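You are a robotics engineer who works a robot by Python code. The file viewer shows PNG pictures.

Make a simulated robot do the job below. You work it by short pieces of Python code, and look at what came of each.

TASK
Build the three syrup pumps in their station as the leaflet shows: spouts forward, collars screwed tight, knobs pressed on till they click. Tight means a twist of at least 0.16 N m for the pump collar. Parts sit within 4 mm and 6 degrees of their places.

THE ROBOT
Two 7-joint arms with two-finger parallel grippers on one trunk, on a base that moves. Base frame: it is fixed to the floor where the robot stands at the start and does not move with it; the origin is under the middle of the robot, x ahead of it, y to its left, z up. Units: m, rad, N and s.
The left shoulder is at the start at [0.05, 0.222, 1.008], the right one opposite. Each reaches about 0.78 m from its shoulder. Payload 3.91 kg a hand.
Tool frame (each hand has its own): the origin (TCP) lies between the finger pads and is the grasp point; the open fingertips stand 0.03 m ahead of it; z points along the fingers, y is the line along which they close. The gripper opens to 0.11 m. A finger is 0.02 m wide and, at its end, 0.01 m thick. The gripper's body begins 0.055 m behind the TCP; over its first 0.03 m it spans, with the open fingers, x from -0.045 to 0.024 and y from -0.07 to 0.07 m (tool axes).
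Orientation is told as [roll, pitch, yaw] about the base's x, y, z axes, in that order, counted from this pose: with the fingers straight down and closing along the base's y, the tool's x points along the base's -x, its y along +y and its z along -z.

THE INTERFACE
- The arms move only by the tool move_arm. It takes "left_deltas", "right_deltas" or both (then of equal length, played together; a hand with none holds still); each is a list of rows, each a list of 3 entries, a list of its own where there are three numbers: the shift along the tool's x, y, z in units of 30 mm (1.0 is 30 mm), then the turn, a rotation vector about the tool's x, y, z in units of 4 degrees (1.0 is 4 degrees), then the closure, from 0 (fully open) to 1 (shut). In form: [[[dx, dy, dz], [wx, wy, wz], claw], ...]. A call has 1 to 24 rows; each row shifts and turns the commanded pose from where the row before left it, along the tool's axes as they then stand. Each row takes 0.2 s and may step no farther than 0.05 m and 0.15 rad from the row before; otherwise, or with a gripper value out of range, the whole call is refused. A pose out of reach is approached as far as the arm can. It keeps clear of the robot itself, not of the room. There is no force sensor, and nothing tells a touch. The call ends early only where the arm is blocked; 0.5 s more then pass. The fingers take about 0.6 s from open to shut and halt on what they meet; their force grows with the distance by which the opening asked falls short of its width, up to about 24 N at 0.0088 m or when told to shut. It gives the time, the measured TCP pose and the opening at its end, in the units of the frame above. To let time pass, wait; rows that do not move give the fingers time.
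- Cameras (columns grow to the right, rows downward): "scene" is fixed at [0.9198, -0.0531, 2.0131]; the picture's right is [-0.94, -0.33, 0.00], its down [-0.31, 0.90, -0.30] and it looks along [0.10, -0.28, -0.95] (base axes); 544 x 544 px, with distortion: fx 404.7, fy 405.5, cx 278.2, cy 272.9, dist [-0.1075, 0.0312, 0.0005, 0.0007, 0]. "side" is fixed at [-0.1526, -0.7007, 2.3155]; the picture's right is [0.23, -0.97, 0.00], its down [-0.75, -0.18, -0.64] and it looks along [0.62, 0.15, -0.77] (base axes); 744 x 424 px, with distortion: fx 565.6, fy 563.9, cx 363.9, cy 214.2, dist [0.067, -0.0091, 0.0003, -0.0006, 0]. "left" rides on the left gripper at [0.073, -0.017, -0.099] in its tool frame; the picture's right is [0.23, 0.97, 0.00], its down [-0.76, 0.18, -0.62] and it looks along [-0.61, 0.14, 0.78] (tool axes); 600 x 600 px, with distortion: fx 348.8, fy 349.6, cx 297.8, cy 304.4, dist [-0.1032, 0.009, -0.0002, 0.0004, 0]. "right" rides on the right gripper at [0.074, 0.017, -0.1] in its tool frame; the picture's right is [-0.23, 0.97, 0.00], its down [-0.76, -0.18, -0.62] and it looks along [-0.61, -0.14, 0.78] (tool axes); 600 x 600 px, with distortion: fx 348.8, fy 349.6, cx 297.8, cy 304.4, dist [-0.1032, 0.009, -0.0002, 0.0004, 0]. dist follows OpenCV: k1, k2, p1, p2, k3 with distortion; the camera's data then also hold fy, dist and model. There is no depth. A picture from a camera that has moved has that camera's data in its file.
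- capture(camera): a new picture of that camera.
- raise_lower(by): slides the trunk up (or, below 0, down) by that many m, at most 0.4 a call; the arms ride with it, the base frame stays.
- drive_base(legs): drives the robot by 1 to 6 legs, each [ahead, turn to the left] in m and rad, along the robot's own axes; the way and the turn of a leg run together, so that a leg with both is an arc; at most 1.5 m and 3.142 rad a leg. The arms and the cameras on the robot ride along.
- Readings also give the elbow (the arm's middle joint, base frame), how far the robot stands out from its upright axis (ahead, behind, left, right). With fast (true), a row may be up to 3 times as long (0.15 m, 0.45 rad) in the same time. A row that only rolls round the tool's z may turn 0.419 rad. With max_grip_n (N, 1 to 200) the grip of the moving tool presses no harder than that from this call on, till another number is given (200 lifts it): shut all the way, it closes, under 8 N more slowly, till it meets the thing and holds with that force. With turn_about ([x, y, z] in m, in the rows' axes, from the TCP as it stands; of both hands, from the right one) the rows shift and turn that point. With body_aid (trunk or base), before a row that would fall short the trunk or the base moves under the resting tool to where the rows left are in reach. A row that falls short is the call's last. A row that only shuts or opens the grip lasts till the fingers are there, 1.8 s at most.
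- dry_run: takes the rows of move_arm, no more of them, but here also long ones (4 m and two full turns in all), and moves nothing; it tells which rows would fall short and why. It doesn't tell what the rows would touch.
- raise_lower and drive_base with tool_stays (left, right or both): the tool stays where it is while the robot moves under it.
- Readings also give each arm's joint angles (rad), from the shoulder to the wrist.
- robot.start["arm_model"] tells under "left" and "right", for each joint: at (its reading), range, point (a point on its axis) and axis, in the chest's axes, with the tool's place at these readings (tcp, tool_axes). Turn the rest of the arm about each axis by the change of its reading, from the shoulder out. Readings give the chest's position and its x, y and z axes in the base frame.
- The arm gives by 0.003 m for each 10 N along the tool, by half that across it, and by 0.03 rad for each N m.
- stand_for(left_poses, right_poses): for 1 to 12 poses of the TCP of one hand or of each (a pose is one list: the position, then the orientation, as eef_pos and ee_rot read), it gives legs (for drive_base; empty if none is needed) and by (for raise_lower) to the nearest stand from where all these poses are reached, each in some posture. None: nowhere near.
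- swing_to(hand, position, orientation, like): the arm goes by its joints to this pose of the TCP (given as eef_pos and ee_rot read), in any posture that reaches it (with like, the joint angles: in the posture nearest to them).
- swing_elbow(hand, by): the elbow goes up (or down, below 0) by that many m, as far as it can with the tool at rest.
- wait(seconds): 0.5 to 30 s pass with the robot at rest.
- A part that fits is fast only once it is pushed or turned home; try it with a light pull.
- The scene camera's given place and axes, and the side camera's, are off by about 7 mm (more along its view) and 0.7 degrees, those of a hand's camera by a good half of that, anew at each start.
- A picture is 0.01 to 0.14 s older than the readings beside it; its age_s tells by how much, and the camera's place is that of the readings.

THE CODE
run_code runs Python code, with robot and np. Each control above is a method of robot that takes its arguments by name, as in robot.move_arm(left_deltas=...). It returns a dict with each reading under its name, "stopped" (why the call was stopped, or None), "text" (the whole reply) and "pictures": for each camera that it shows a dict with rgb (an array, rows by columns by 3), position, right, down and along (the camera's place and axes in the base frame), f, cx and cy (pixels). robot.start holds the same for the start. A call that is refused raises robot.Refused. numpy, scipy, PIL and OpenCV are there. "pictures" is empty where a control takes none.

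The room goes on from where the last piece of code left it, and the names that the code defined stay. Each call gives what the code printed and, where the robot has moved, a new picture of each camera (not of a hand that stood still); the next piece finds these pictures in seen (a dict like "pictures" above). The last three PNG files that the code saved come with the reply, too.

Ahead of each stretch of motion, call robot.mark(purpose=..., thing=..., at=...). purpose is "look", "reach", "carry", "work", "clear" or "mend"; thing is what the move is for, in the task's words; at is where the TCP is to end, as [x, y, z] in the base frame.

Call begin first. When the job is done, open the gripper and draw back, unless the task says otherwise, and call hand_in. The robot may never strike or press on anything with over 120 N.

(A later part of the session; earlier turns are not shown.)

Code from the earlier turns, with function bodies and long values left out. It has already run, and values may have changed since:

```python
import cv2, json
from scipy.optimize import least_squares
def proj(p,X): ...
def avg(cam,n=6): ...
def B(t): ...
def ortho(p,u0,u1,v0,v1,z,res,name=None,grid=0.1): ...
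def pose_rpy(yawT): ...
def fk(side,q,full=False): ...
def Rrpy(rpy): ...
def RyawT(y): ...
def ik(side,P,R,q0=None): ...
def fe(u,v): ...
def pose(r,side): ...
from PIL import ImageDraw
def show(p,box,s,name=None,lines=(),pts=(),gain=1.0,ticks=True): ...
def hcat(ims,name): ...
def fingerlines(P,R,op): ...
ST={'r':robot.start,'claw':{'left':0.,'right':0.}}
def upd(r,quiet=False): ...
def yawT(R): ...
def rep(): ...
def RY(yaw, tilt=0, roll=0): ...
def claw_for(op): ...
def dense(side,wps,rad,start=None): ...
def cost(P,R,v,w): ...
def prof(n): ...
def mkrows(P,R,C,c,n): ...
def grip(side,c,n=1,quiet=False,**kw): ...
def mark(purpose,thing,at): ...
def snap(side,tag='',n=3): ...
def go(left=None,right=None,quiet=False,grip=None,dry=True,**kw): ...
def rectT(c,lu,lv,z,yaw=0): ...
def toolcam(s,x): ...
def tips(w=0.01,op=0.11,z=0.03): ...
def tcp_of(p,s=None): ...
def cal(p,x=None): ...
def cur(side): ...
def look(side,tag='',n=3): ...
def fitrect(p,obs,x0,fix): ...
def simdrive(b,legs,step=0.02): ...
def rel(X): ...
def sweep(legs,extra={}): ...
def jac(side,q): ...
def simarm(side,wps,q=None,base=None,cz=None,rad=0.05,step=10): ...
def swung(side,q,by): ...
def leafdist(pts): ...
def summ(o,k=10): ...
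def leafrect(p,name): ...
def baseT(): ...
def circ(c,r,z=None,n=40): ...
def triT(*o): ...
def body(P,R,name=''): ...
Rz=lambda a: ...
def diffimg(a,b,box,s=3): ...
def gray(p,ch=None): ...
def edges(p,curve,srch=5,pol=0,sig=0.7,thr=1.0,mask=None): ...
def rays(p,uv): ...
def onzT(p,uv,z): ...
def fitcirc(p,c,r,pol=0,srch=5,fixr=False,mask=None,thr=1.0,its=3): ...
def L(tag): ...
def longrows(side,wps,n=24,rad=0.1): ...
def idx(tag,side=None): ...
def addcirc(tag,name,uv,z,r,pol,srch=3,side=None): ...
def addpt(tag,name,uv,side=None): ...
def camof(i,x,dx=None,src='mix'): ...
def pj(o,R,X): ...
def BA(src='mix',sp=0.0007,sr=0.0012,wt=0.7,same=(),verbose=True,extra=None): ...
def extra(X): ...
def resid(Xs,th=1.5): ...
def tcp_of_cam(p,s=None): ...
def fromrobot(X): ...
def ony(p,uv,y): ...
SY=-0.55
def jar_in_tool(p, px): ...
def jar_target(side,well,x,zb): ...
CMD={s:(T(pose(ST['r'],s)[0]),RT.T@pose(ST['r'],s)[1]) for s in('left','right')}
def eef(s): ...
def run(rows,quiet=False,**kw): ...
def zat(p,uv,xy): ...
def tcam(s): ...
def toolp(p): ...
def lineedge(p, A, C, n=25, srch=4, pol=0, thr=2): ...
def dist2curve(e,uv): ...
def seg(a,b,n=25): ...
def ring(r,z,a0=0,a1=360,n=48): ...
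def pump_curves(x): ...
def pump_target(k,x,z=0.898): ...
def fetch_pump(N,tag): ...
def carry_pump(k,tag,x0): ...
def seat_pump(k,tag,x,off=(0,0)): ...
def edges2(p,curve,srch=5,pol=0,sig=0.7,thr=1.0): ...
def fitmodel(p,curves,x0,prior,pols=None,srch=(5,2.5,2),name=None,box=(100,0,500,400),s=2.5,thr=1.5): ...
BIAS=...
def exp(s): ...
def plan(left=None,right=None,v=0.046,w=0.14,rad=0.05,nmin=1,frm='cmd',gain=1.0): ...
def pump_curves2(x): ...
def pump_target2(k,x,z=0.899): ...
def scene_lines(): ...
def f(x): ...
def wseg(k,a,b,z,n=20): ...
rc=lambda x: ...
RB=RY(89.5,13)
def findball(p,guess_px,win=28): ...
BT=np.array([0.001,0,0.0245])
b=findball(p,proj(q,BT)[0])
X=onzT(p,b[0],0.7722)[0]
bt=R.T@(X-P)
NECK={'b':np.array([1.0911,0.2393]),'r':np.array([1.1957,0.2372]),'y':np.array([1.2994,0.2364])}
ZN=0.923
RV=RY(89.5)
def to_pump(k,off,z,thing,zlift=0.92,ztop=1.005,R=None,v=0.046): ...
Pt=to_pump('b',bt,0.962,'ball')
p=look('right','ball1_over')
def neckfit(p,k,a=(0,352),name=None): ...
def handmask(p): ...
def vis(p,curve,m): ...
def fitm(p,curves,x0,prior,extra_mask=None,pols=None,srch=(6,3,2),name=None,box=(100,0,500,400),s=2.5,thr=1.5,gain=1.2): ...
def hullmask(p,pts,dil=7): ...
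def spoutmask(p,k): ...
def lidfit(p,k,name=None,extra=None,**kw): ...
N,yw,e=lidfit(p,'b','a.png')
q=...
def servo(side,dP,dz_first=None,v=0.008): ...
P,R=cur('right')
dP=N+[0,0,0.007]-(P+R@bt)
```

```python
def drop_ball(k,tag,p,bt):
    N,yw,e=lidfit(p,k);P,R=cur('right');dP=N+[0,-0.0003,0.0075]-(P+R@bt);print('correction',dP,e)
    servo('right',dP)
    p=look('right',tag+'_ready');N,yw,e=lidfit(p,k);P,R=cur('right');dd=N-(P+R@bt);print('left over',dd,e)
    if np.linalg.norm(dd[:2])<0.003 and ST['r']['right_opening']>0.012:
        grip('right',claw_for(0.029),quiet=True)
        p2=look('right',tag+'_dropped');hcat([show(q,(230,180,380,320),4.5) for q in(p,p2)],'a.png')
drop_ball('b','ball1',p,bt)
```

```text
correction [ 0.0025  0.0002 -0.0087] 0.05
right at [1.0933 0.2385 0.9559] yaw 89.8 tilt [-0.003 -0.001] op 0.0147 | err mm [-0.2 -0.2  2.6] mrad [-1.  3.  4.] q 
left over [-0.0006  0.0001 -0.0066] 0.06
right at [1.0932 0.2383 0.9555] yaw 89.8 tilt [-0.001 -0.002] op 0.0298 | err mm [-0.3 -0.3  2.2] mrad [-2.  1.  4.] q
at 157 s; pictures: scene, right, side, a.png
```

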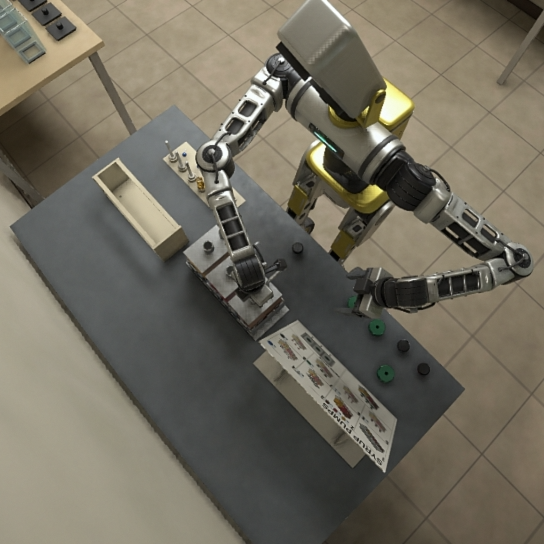

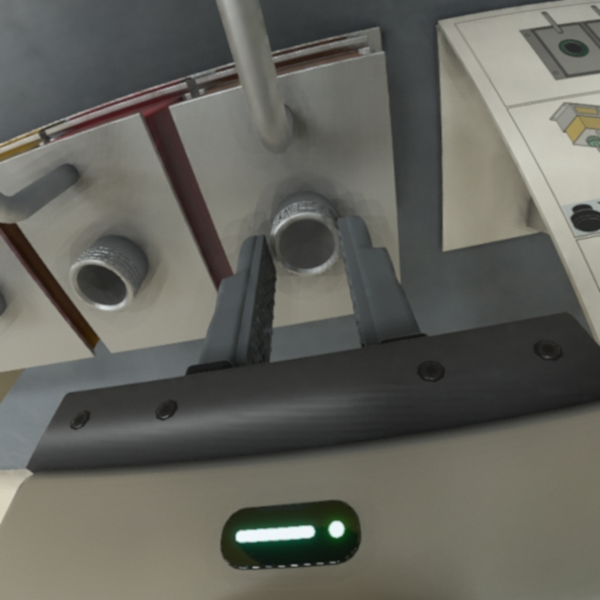

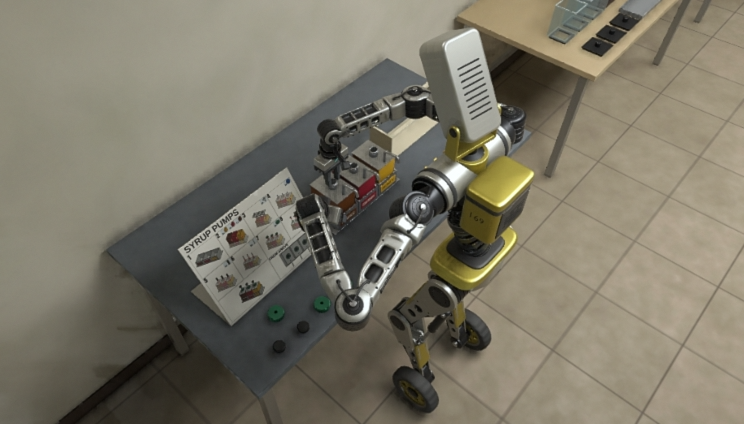

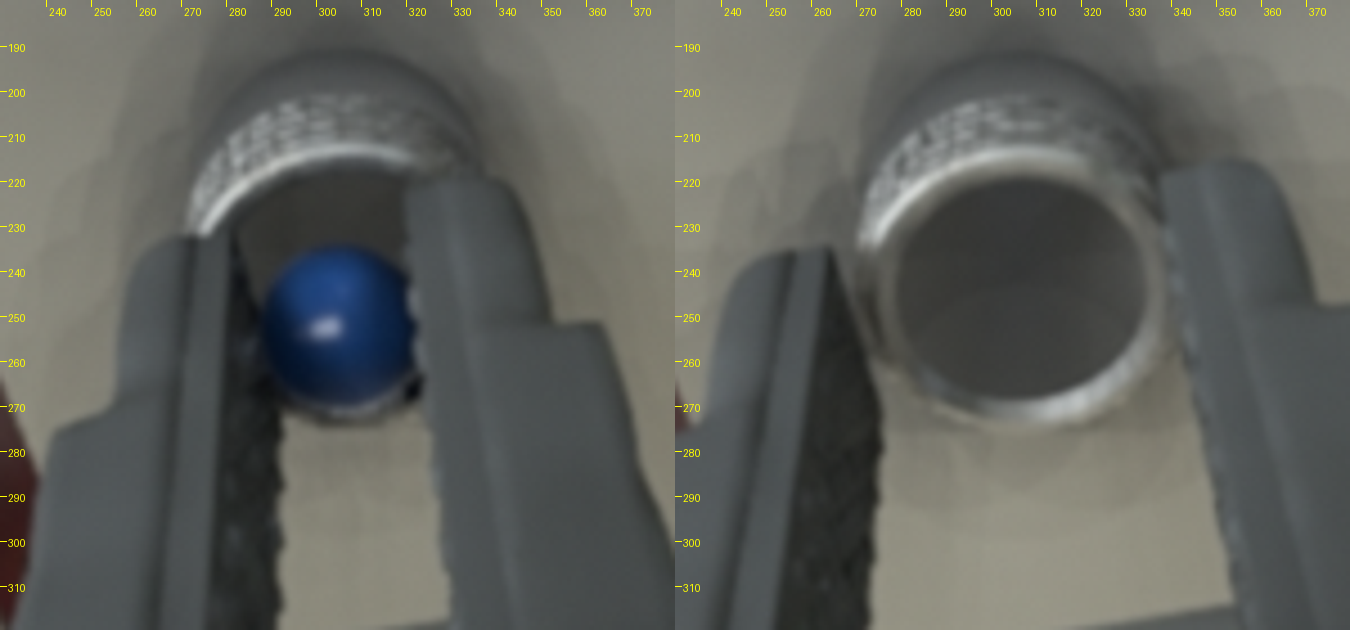

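```python
def fetch_ball(xy,tag,R=RB):
    P,_=exp('right');g=np.array([*xy,0.7722])-R@BT;mark('reach','ball',g)
    go(right=[([P[0],P[1],1.005],None),([1.42,0.14,1.005],RY(85,5)),([g[0],g[1],0.95],R,claw_for(0.030)),(g+[0,0,0.022],R)],rad=[0.02,0.08,0.05],quiet=True)
    p=look('right',tag+'_pre');b=findball(p,proj(p,B([*xy,0.7722]))[0]);X=onzT(p,b[0],0.7722)[0];P,Rc=cur('right');dP=X-(P+Rc@BT);print('ball',X,'dP',dP)
    assert np.linalg.norm(dP[:2])<0.008
    r=servo('right',dP+[0,0,0.0007],dz_first=-0.008,v=0.008)
    p=look('right',tag+'_at');b=findball(p,proj(toolp(p),BT)[0]);X=onzT(p,b[0],0.7722)[0];P,Rc=cur('right');bt=Rc.T@(X-P);print('ball in tool',bt)
    show(toolp(p),(220,170,390,300),6,'a.png',pts=[BT])
    return bt
def take_ball(tag):
    grip('right',1.0,quiet=True);assert 0.013<ST['r']['right_opening']<0.016
    p=look('right',tag+'_grip');b=findball(p,proj(toolp(p),BT)[0]);X=onzT(p,b[0],0.7722)[0];P,R=cur('right');bt=R.T@(X-P);bt[1]=0;print(bt,b);return bt
bt=fetch_ball((1.6204,0.042),'ball2')
```

```text
right at [1.6205 0.0372 0.8192] yaw 89.5 tilt [0.0028 0.2202] op 0.0298 | err mm [ 0.2 -0.3  0.9] mrad [-5. -1.  0.] q 
ball [1.6194 0.0437 0.7722] dP [ 0.0002  0.0024 -0.0227]
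right at [1.6215 0.0403 0.7972] yaw 89.5 tilt [0.0028 0.2202] op 0.0298 | err mm [1.  0.5 0.9] mrad [-5. -1.  0.] q 
ball in tool [0.0018 0.0006 0.0249]
at 162 s; pictures: scene, right, side, a.png
```

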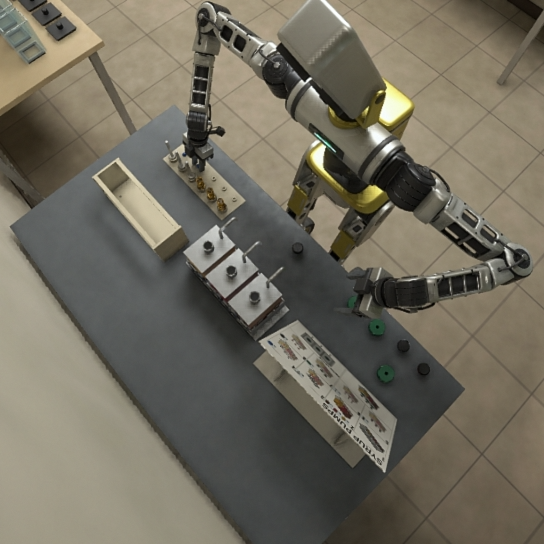

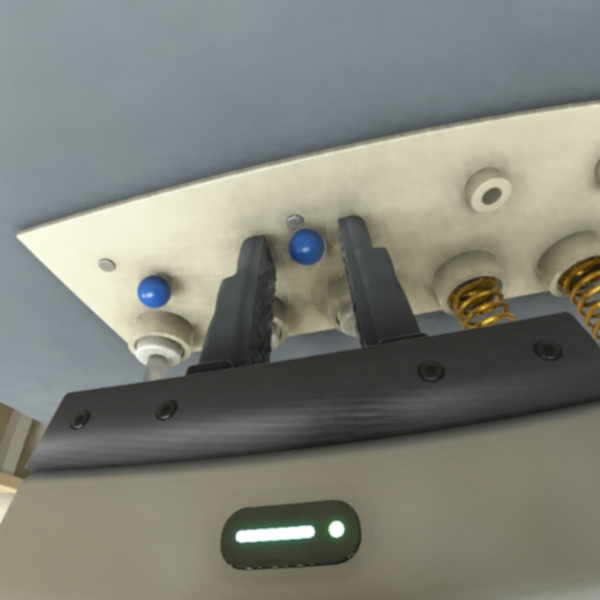

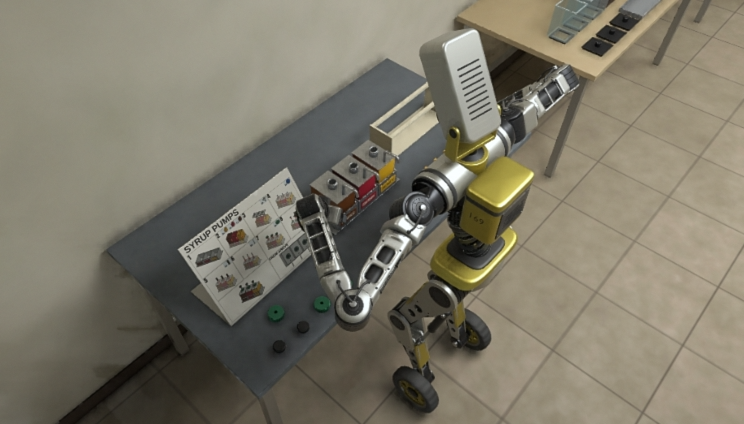

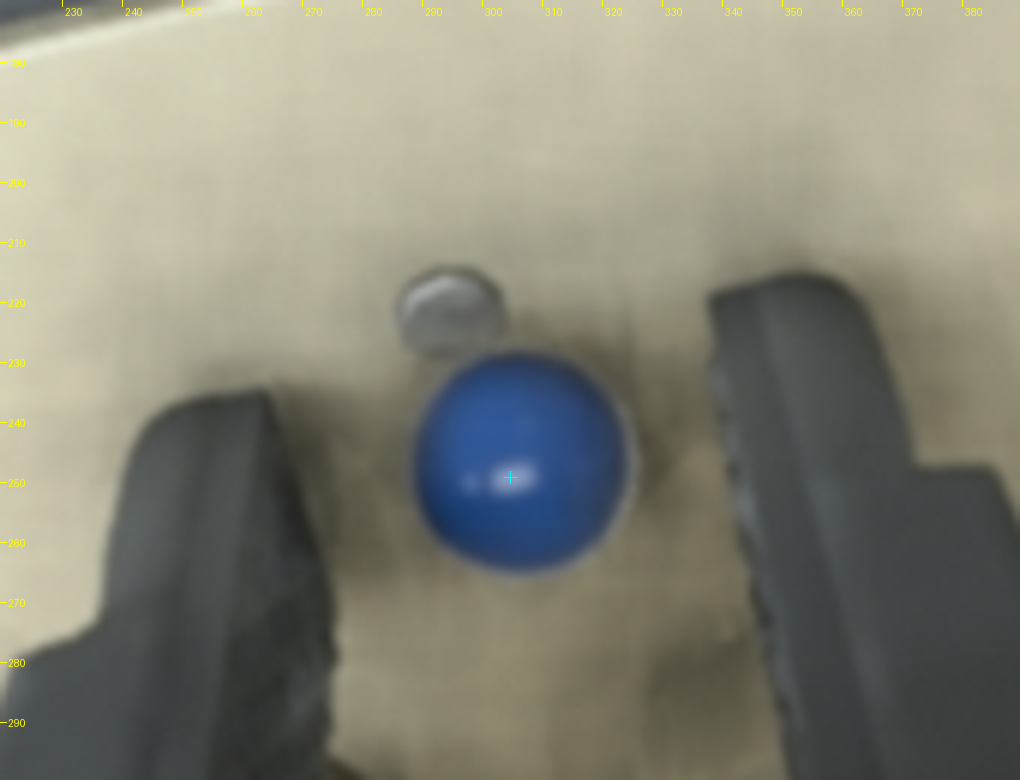

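```python
NECK={'b':np.array([1.0915,0.2388]),'r':np.array([1.1950,0.2365]),'y':np.array([1.2986,0.2361])}
bt=take_ball('ball2')
Pt=to_pump('r',bt,0.965,'ball')
p=look('right','ball2_over');drop_ball('r','ball2',p,bt)
```

```text
right at [1.6212 0.0406 0.7971] yaw 89.6 tilt [-0.0014  0.2212] op 0.0146 | err mm [0.7 0.7 0.8] mrad [-4.  3.  2.] q 
[0.0024 0.     0.0244] (array([303.0759, 246.7564]), np.float64(16.126350393444792))
right at [1.1922 0.2378 0.9678] yaw 89.4 tilt [-0.0059  0.0051] op 0.0146 | err mm [-2.8 -1.1  2.8] mrad [ 5.  6. -2.] q [1.52, 0.176, -1.627, 1.417, -1.613, 1.494, -1.911]
correction [ 0.0027  0.001  -0.0117] 0.1
right at [1.1956 0.2377 0.9551] yaw 89.5 tilt [ 0.001 -0.   ] op 0.0146 | err mm [-2.1 -2.3  1.8] mrad [-0. -1. -1.] q 
left over [-0.0005  0.0012 -0.0065] 0.14
right at [1.1956 0.2376 0.955 ] yaw 89.5 tilt [ 0.001 -0.   ] op 0.0286 | err mm [-2.1 -2.3  1.7] mrad [-0. -1. -1.] q
at 169 s; pictures: scene, right, side, a.png
```

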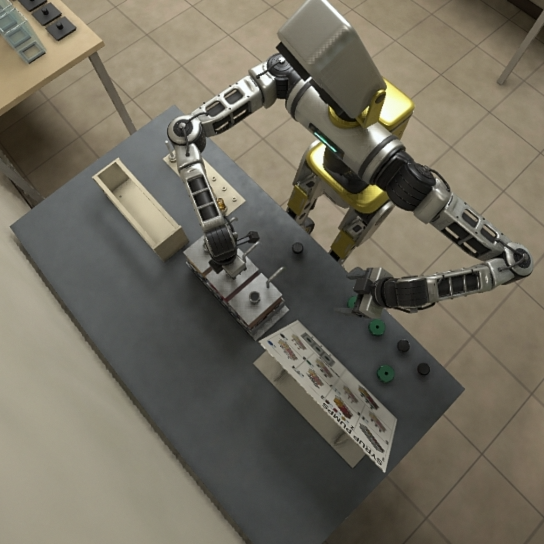

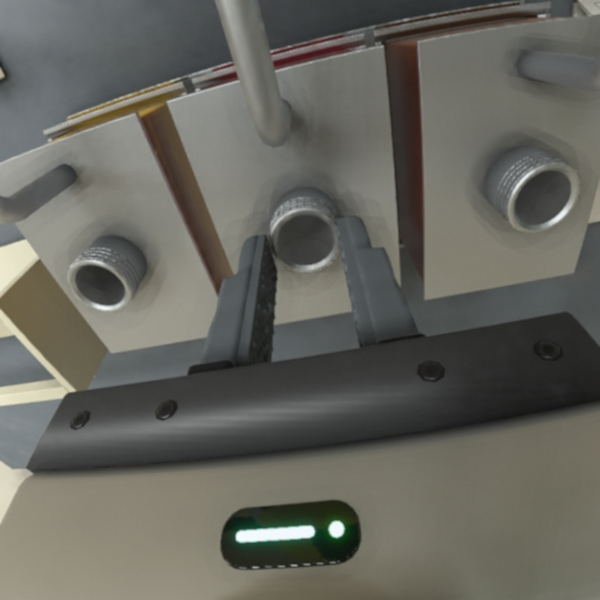

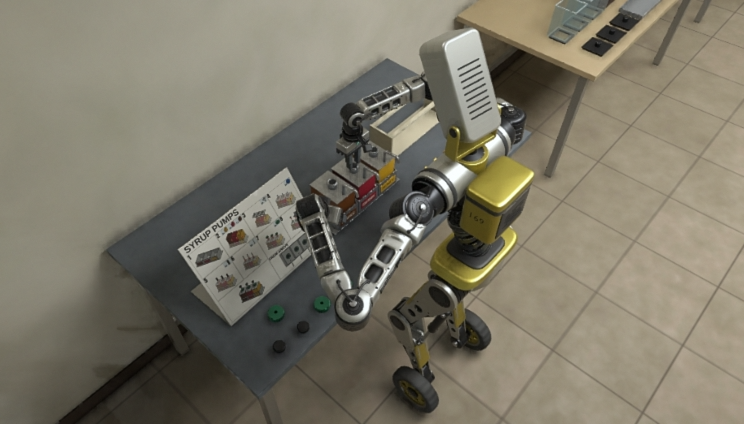

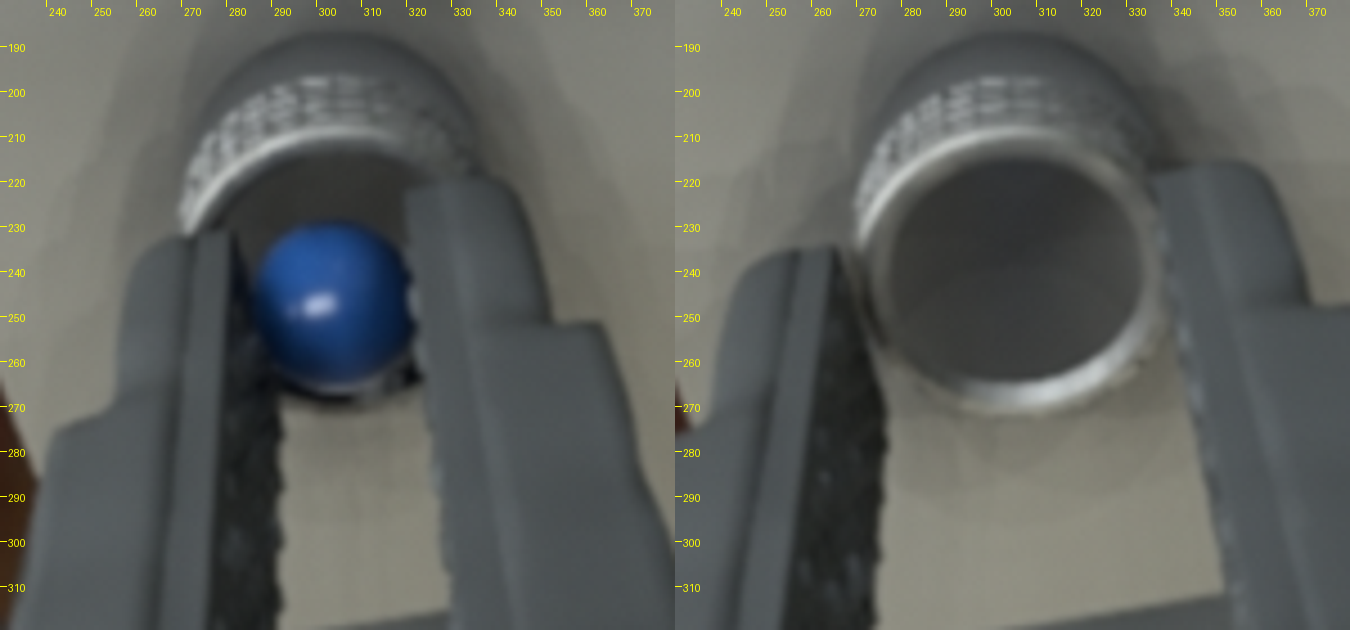

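```python
bt=fetch_ball((1.6957,0.0487),'ball3',RY(86,15));print(ST['r']['right_joint angles'])
```

```text
right at [1.6951 0.0424 0.8213] yaw 86.0 tilt [0.0169 0.2546] op 0.0286 | err mm [-0.2 -0.9  3.2] mrad [-4.  1. -0.] q 
ball [1.6942 0.0505 0.7722] dP [-0.0002  0.0022 -0.0248]
right at [1.6944 0.0455 0.796 ] yaw 86.0 tilt [0.0189 0.2544] op 0.0285 | err mm [-0.7  0.   2. ] mrad [-4. -1. -1.] q 
ball in tool [ 0.0017 -0.0011  0.0228]
[1.323, 1.686, -2.143, 1.834, -1.948, 0.534, -2.744]
at 174 s; pictures: scene, right, side, a.png
```

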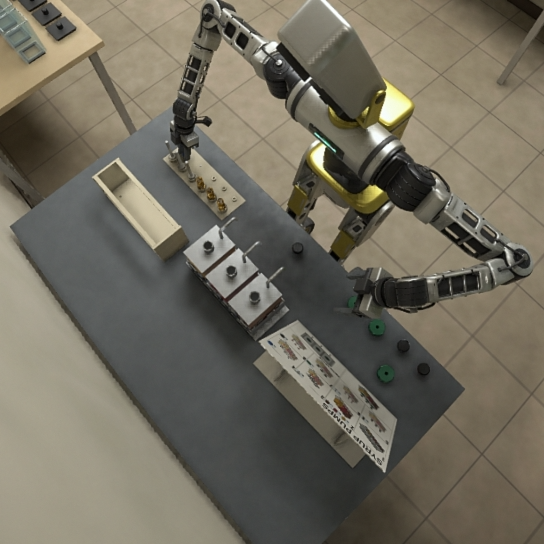

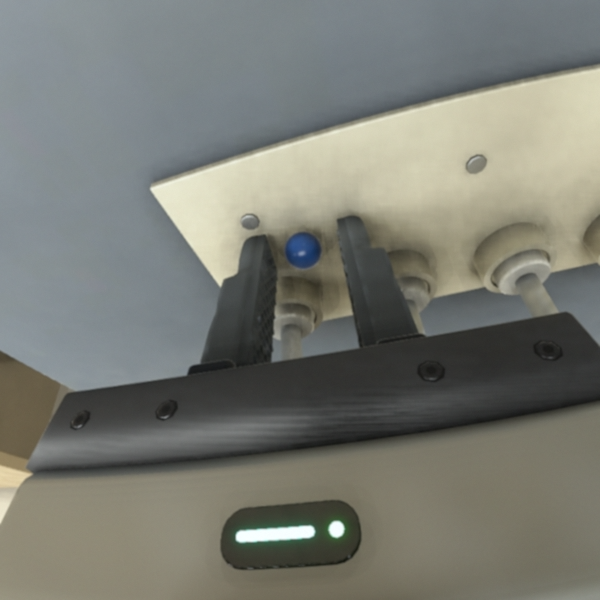

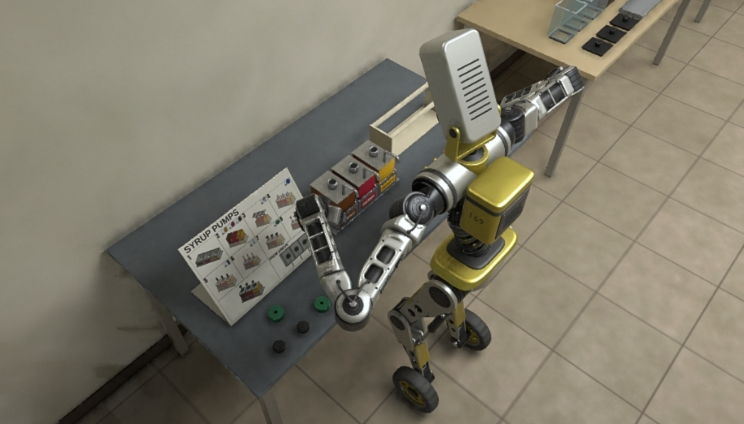

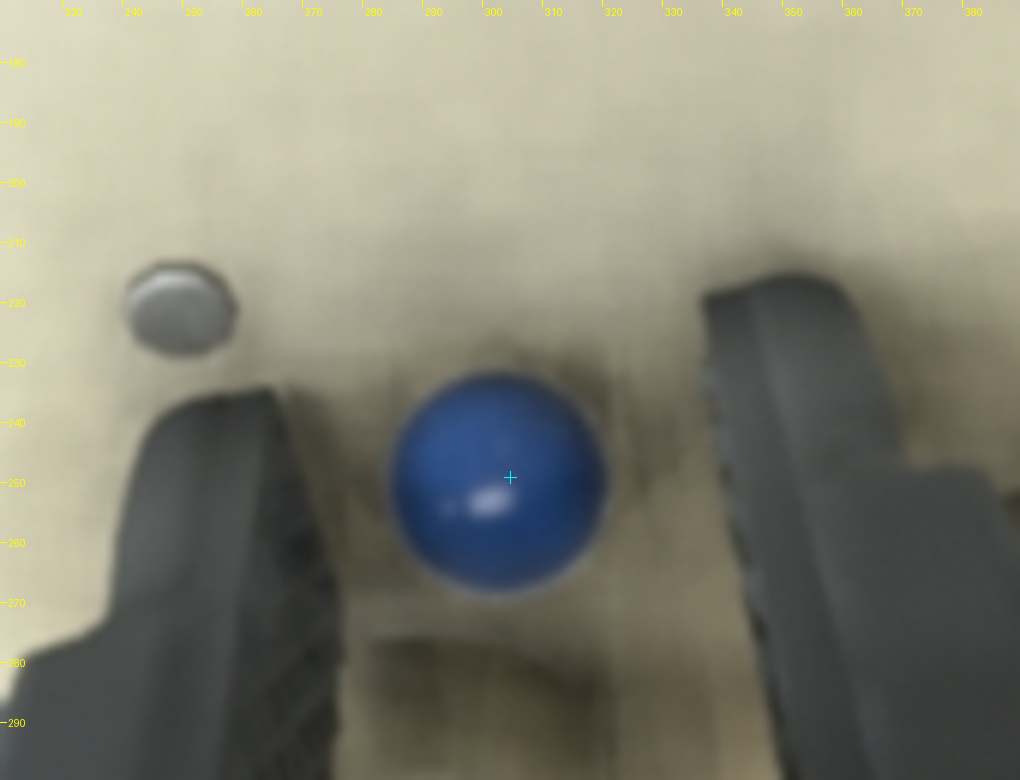

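```python
bt=take_ball('ball3')
Pt=to_pump('y',bt,0.964,'ball',zlift=0.93)
p=look('right','ball3_over');drop_ball('y','ball3',p,bt)
show(L('ball1_pre'),(480,130,600,260),8,'b.png');
```

```text
right at [1.6941 0.0457 0.796 ] yaw 86.0 tilt [0.0171 0.2565] op 0.0149 | err mm [-1.1  0.2  2. ] mrad [-2.  1. -0.] q 
[0.0025 0.     0.0227] (array([304.6125, 248.3308]), np.float64(14.614579488624488))
right at [1.2967 0.2366 0.9651] yaw 89.8 tilt [-0.001  0.001] op 0.0149 | err mm [-1.9 -1.9  1.1] mrad [1. 1. 4.] q [1.491, 0.49, -1.587, 1.625, -1.644, 1.522, -2.019]
correction [ 0.0036  0.0013 -0.0123] 0.12
right at [1.3008 0.2392 0.9535] yaw 89.6 tilt [-0.    -0.001] op 0.0149 | err mm [-1.4 -0.7  1.8] mrad [-1.  0.  1.] q 
left over [-0.0017  0.     -0.0079] 0.13
right at [1.301  0.2392 0.9535] yaw 89.6 tilt [-0.    -0.001] op 0.0293 | err mm [-1.2 -0.7  1.8] mrad [-1.  0.  1.] q
at 180 s; pictures: scene, right, side, a.png, b.png
```

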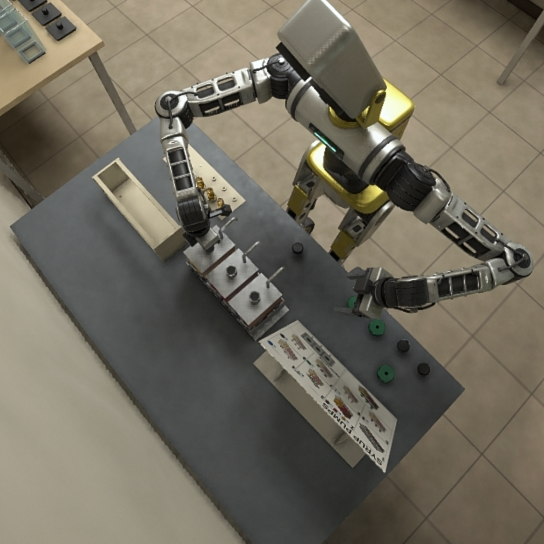

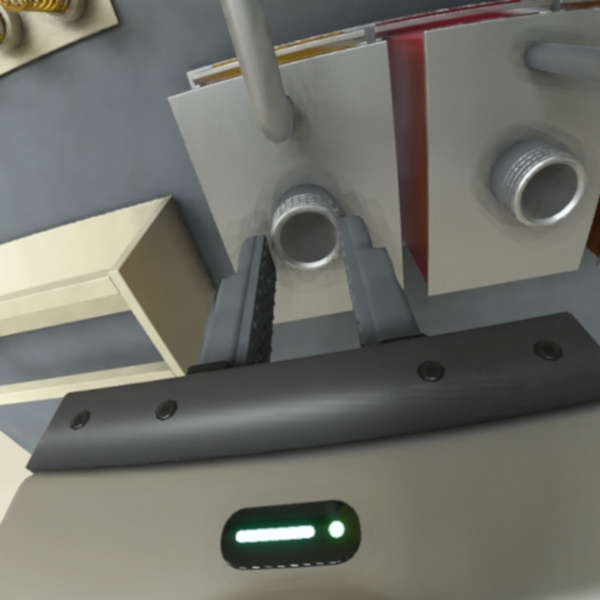

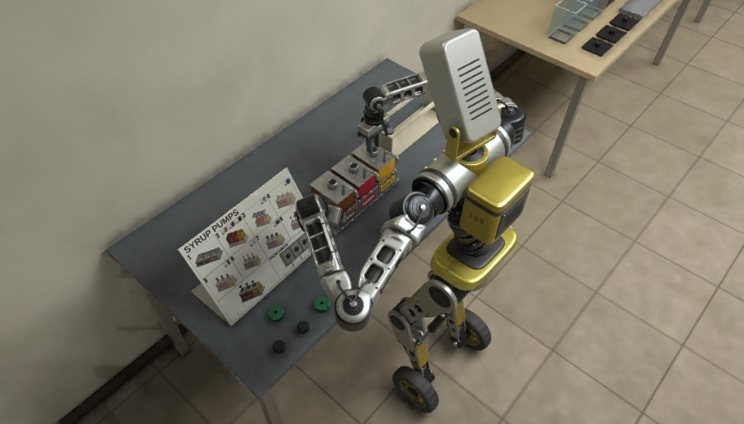

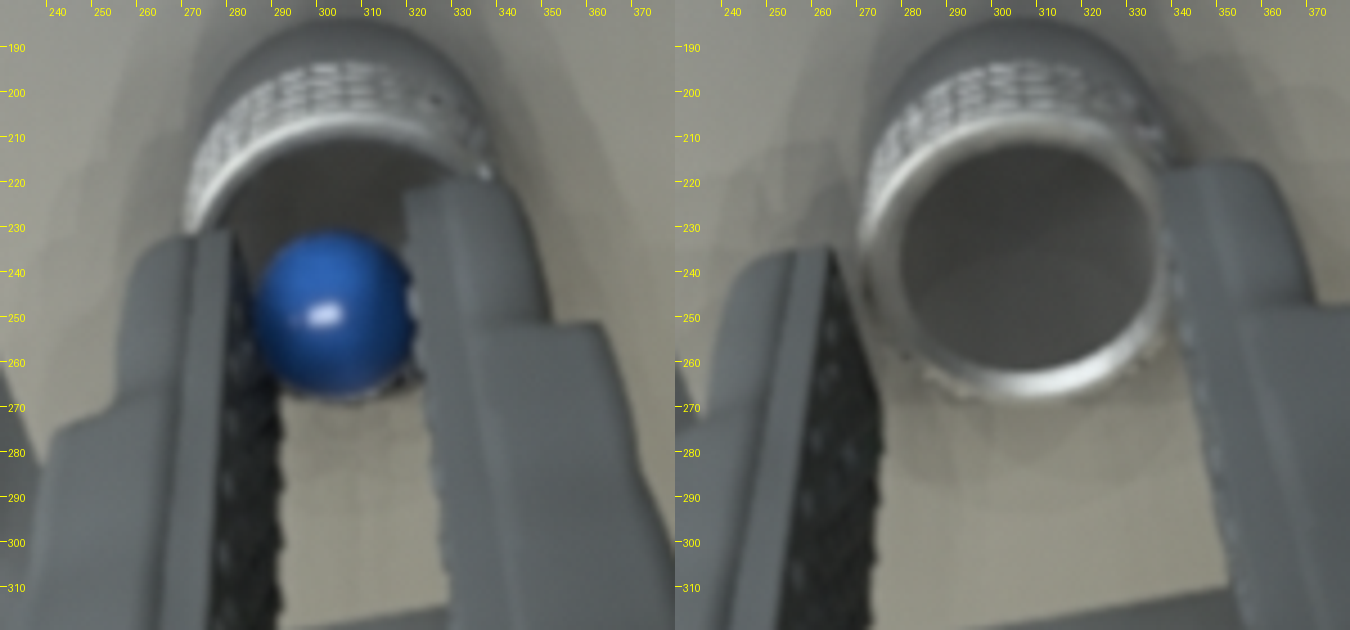

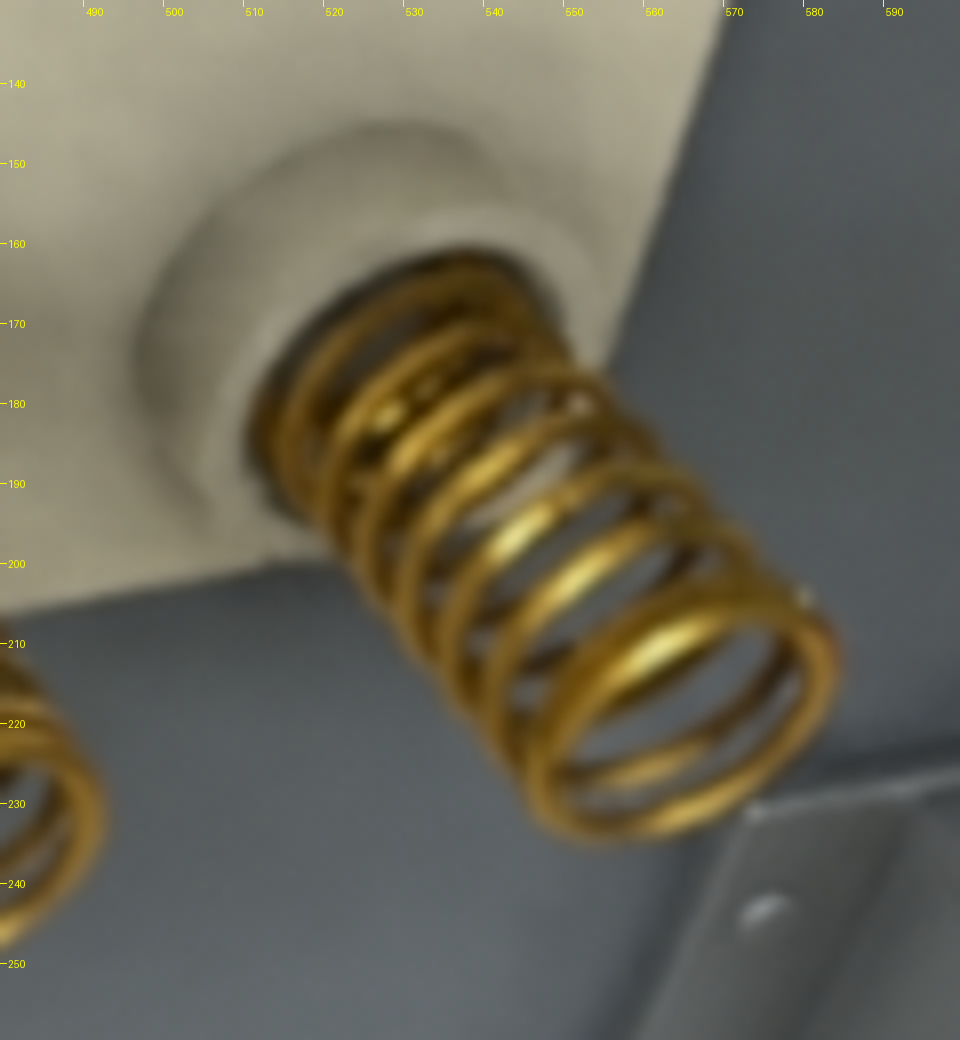

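```python
RS=RY(89.5);ZS=0.8227
def reach_tray(xy,z,thing,op,R,ztop=1.005):
    P,_=exp('right');mark('reach',thing,[*xy,z-0.03])
    wp=[([P[0],P[1],ztop],None)]
    if xy[0]>1.47: wp+=[([1.41,0.15,ztop],R)]
    wp+=[([xy[0],xy[1],max(ztop-0.03,z+0.03)],R,claw_for(op)),([*xy,z],R)]
    go(right=wp,rad=[0.02,0.08,0.05] if xy[0]>1.47 else [0.02,0.05],quiet=True)
reach_tray((1.4331,0.0916),0.865,'spring',0.04,RS)
p=look('right','spr1_pre')
def springtop(p,xy,name=None,z=ZS):
    # outer and inner edge of the top turn, far half only
    cv=lambda x:[B(ring(x[2],0,5,175,30)+[xy[0]+x[0],xy[1]+x[1],z])]
    return fitm(p,cv,[0,0,.0105],[.004,.004,.001],srch=(6,3,2),name=name,box=(220,140,390,310),s=6)
show(p,(220,110,390,300),6,'a.png',lines=[circ([1.4331,0.0916,ZS],.0105),circ([1.4331,0.0916,.7644],.016),circ([1.4331,0.0916,.778],.016)]);
```

```text
right at [1.4334 0.0879 0.8641] yaw 89.6 tilt [-0.004  0.001] op 0.0397 | err mm [ 0.3 -3.7 -0.9] mrad [1. 4. 1.] q
at 182 s; pictures: scene, right, side, a.png
```

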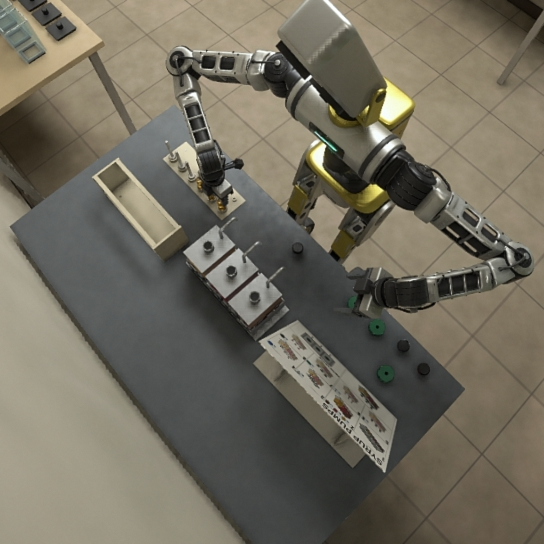

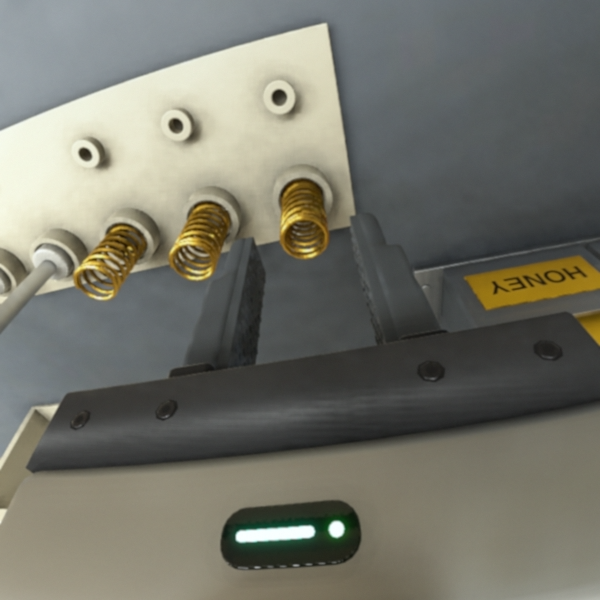

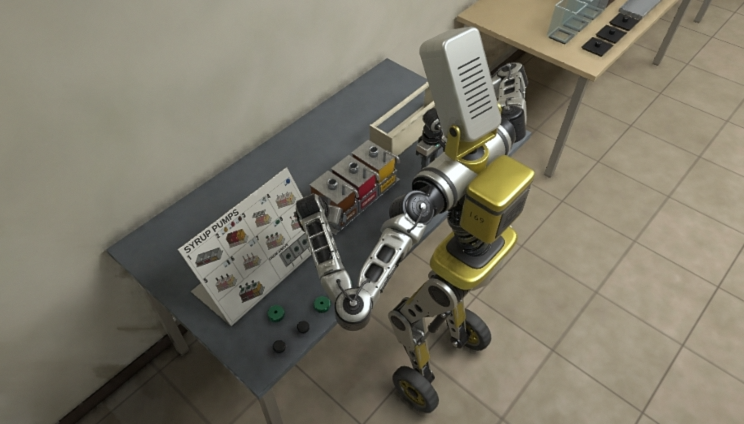

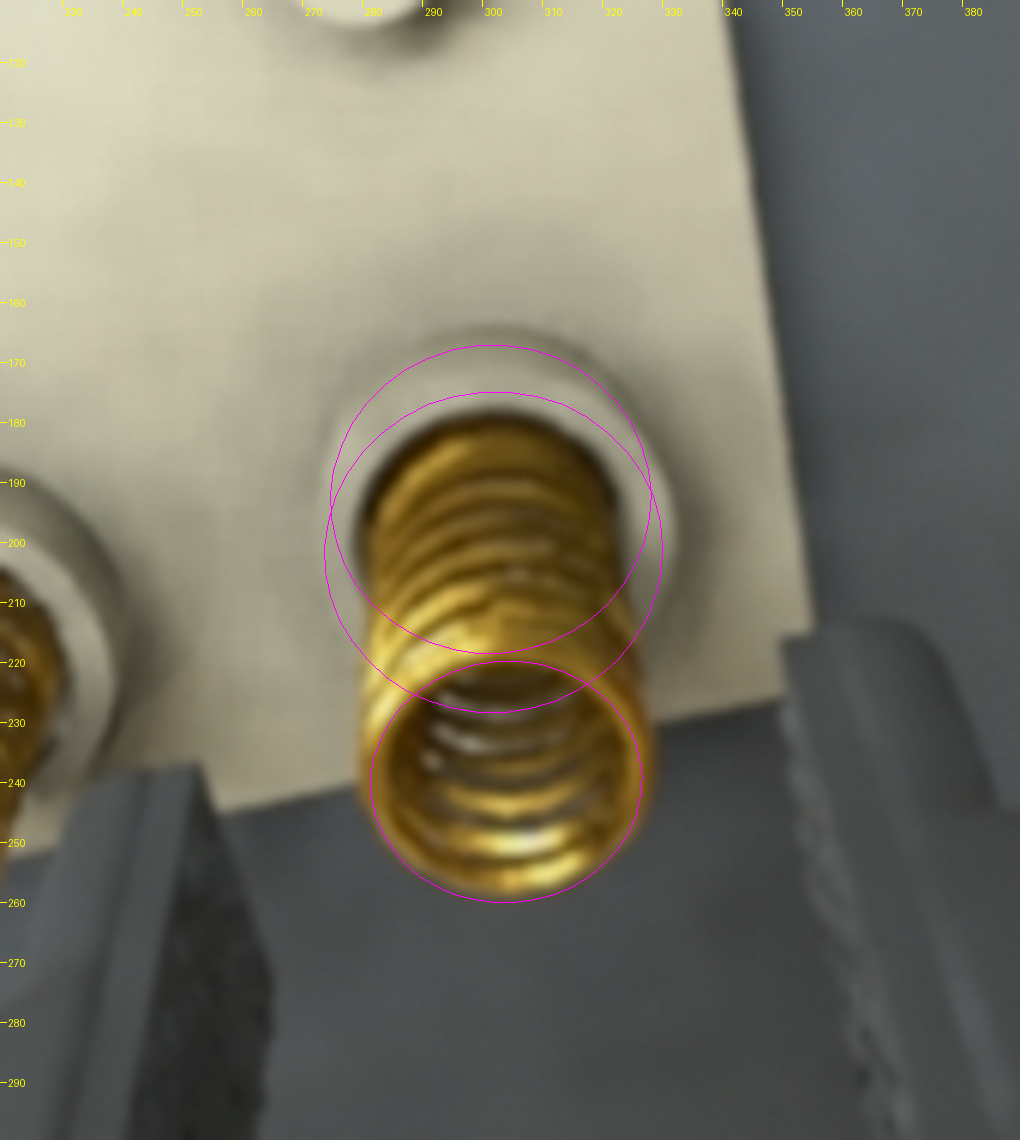

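```python
import inspect
pr=look('right','spr1_pre2'); pl=look('left','side0')
a=show(pr,(0,0,600,600),1.4,ticks=False);b=show(pl,(0,0,600,600),1.4,ticks=False);hcat([a,b],'a.png')
ps=avg('scene',3);show(ps,(0,0,544,544),1.8,'b.png')
```

```text
at 182 s; pictures: a.png, b.png
```

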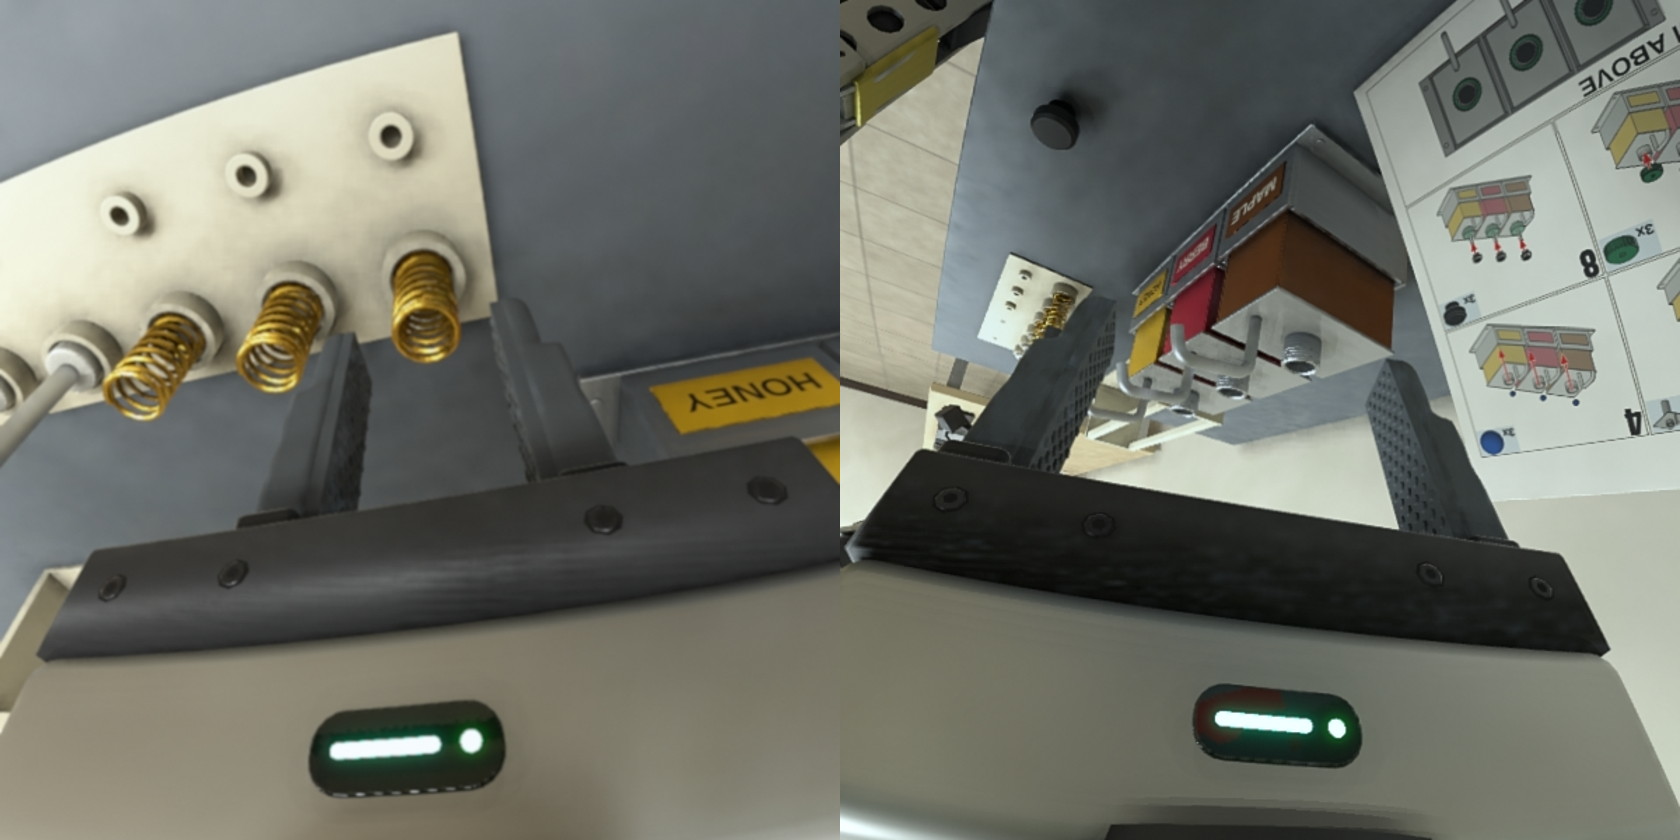

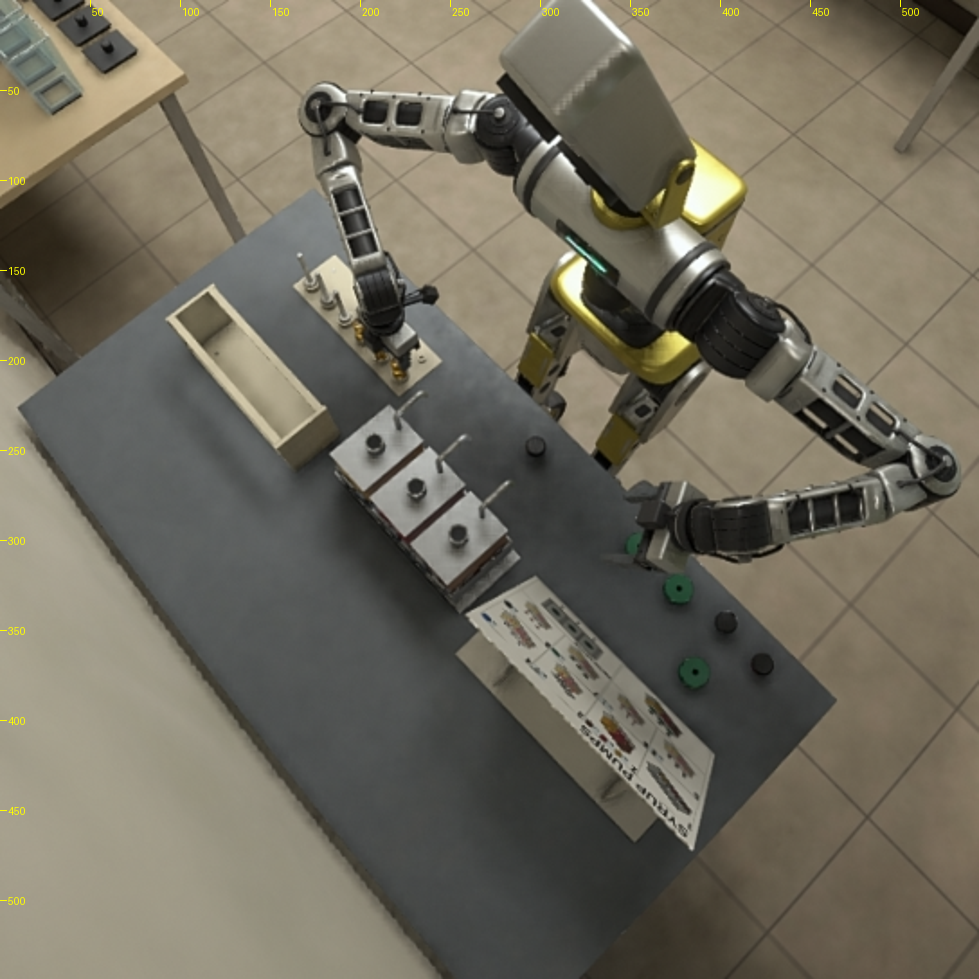

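```python
print(cur('right'), eef('right'))
S1=(1.4331,0.0916)
show(pr,(240,140,380,290),7,'a.png',lines=[circ(S1,0.011,0.8227),circ(S1,0.011,0.778),circ(S1,0.0085,0.8227)],gain=1.2)
```

```text
(array([1.4324, 0.0886, 0.8622]), array([[-0.0061, -1.    , -0.0047],
       [-1.    ,  0.0061, -0.0009],
       [ 0.001 ,  0.0047, -1.    ]])) (array([1.4334, 0.0879, 0.8641]), array([[-0.0074, -1.    , -0.004 ],
       [-1.    ,  0.0074,  0.001 ],
       [-0.001 ,  0.004 , -1.    ]]))
at 182 s; pictures: a.png
```

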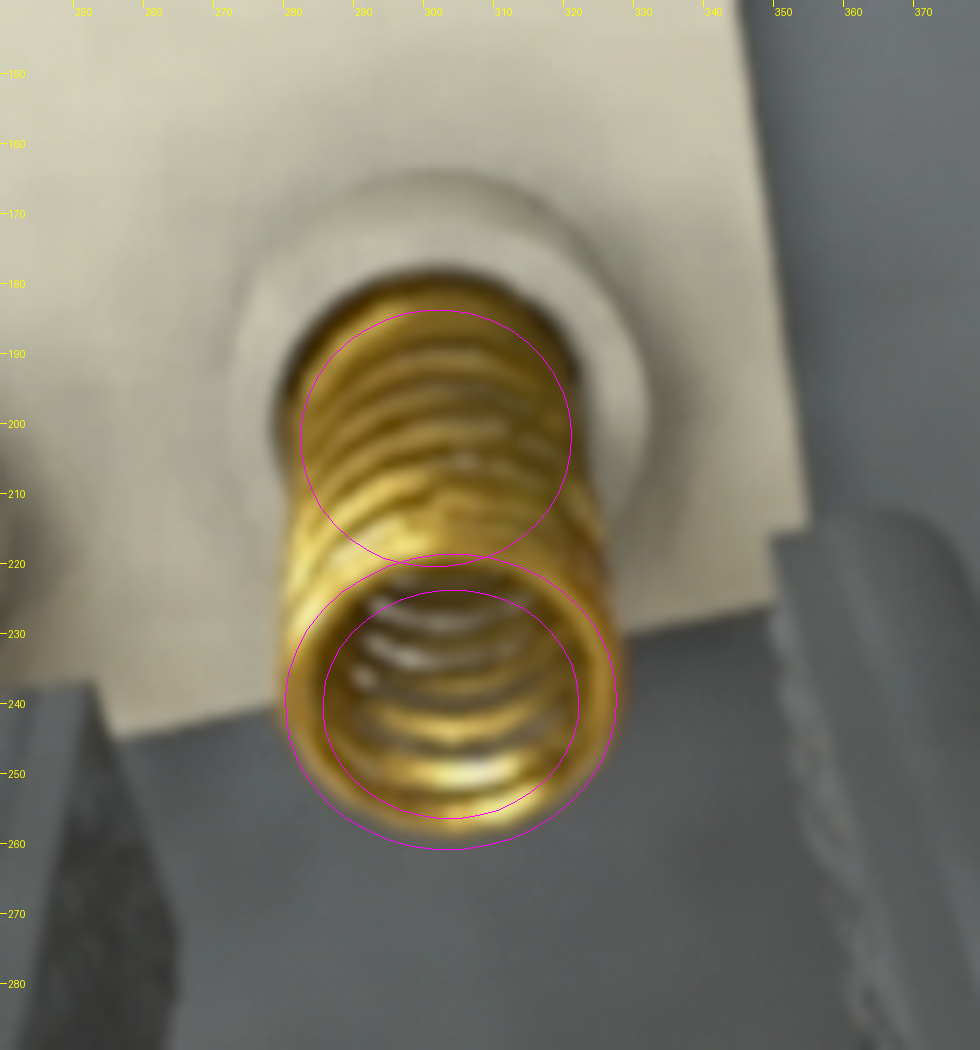

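```python
servo('right',[0.0005,0.0012,0.835-0.8622],v=0.016)
grip('right',1.0,max_grip_n=12)
p=look('right','spr1_grip');print(cur('right'))
show(p,(180,120,440,380),4,'a.png',gain=1.2,lines=[circ((1.4331,0.0904),0.011,0.8227)])
```

```text
right at [1.4352 0.0919 0.8382] yaw 89.6 tilt [-0.004  0.001] op 0.0397 | err mm [ 1.6 -0.9  0.4] mrad [1. 4. 1.] q 
right at [1.4352 0.0918 0.8384] yaw 89.6 tilt [-0.004  0.001] op 0.0229 | err mm [ 1.6 -1.   0.6] mrad [1. 4. 1.] q [1.183, 1.07, -1.777, 2.138, -2.044, 1.223, -1.986]
(array([1.4338, 0.091 , 0.8363]), array([[-0.005 , -1.    , -0.0052],
       [-1.    ,  0.005 ,  0.0002],
       [-0.0002,  0.0052, -1.    ]]))
at 184 s; pictures: scene, right, side, a.png
```

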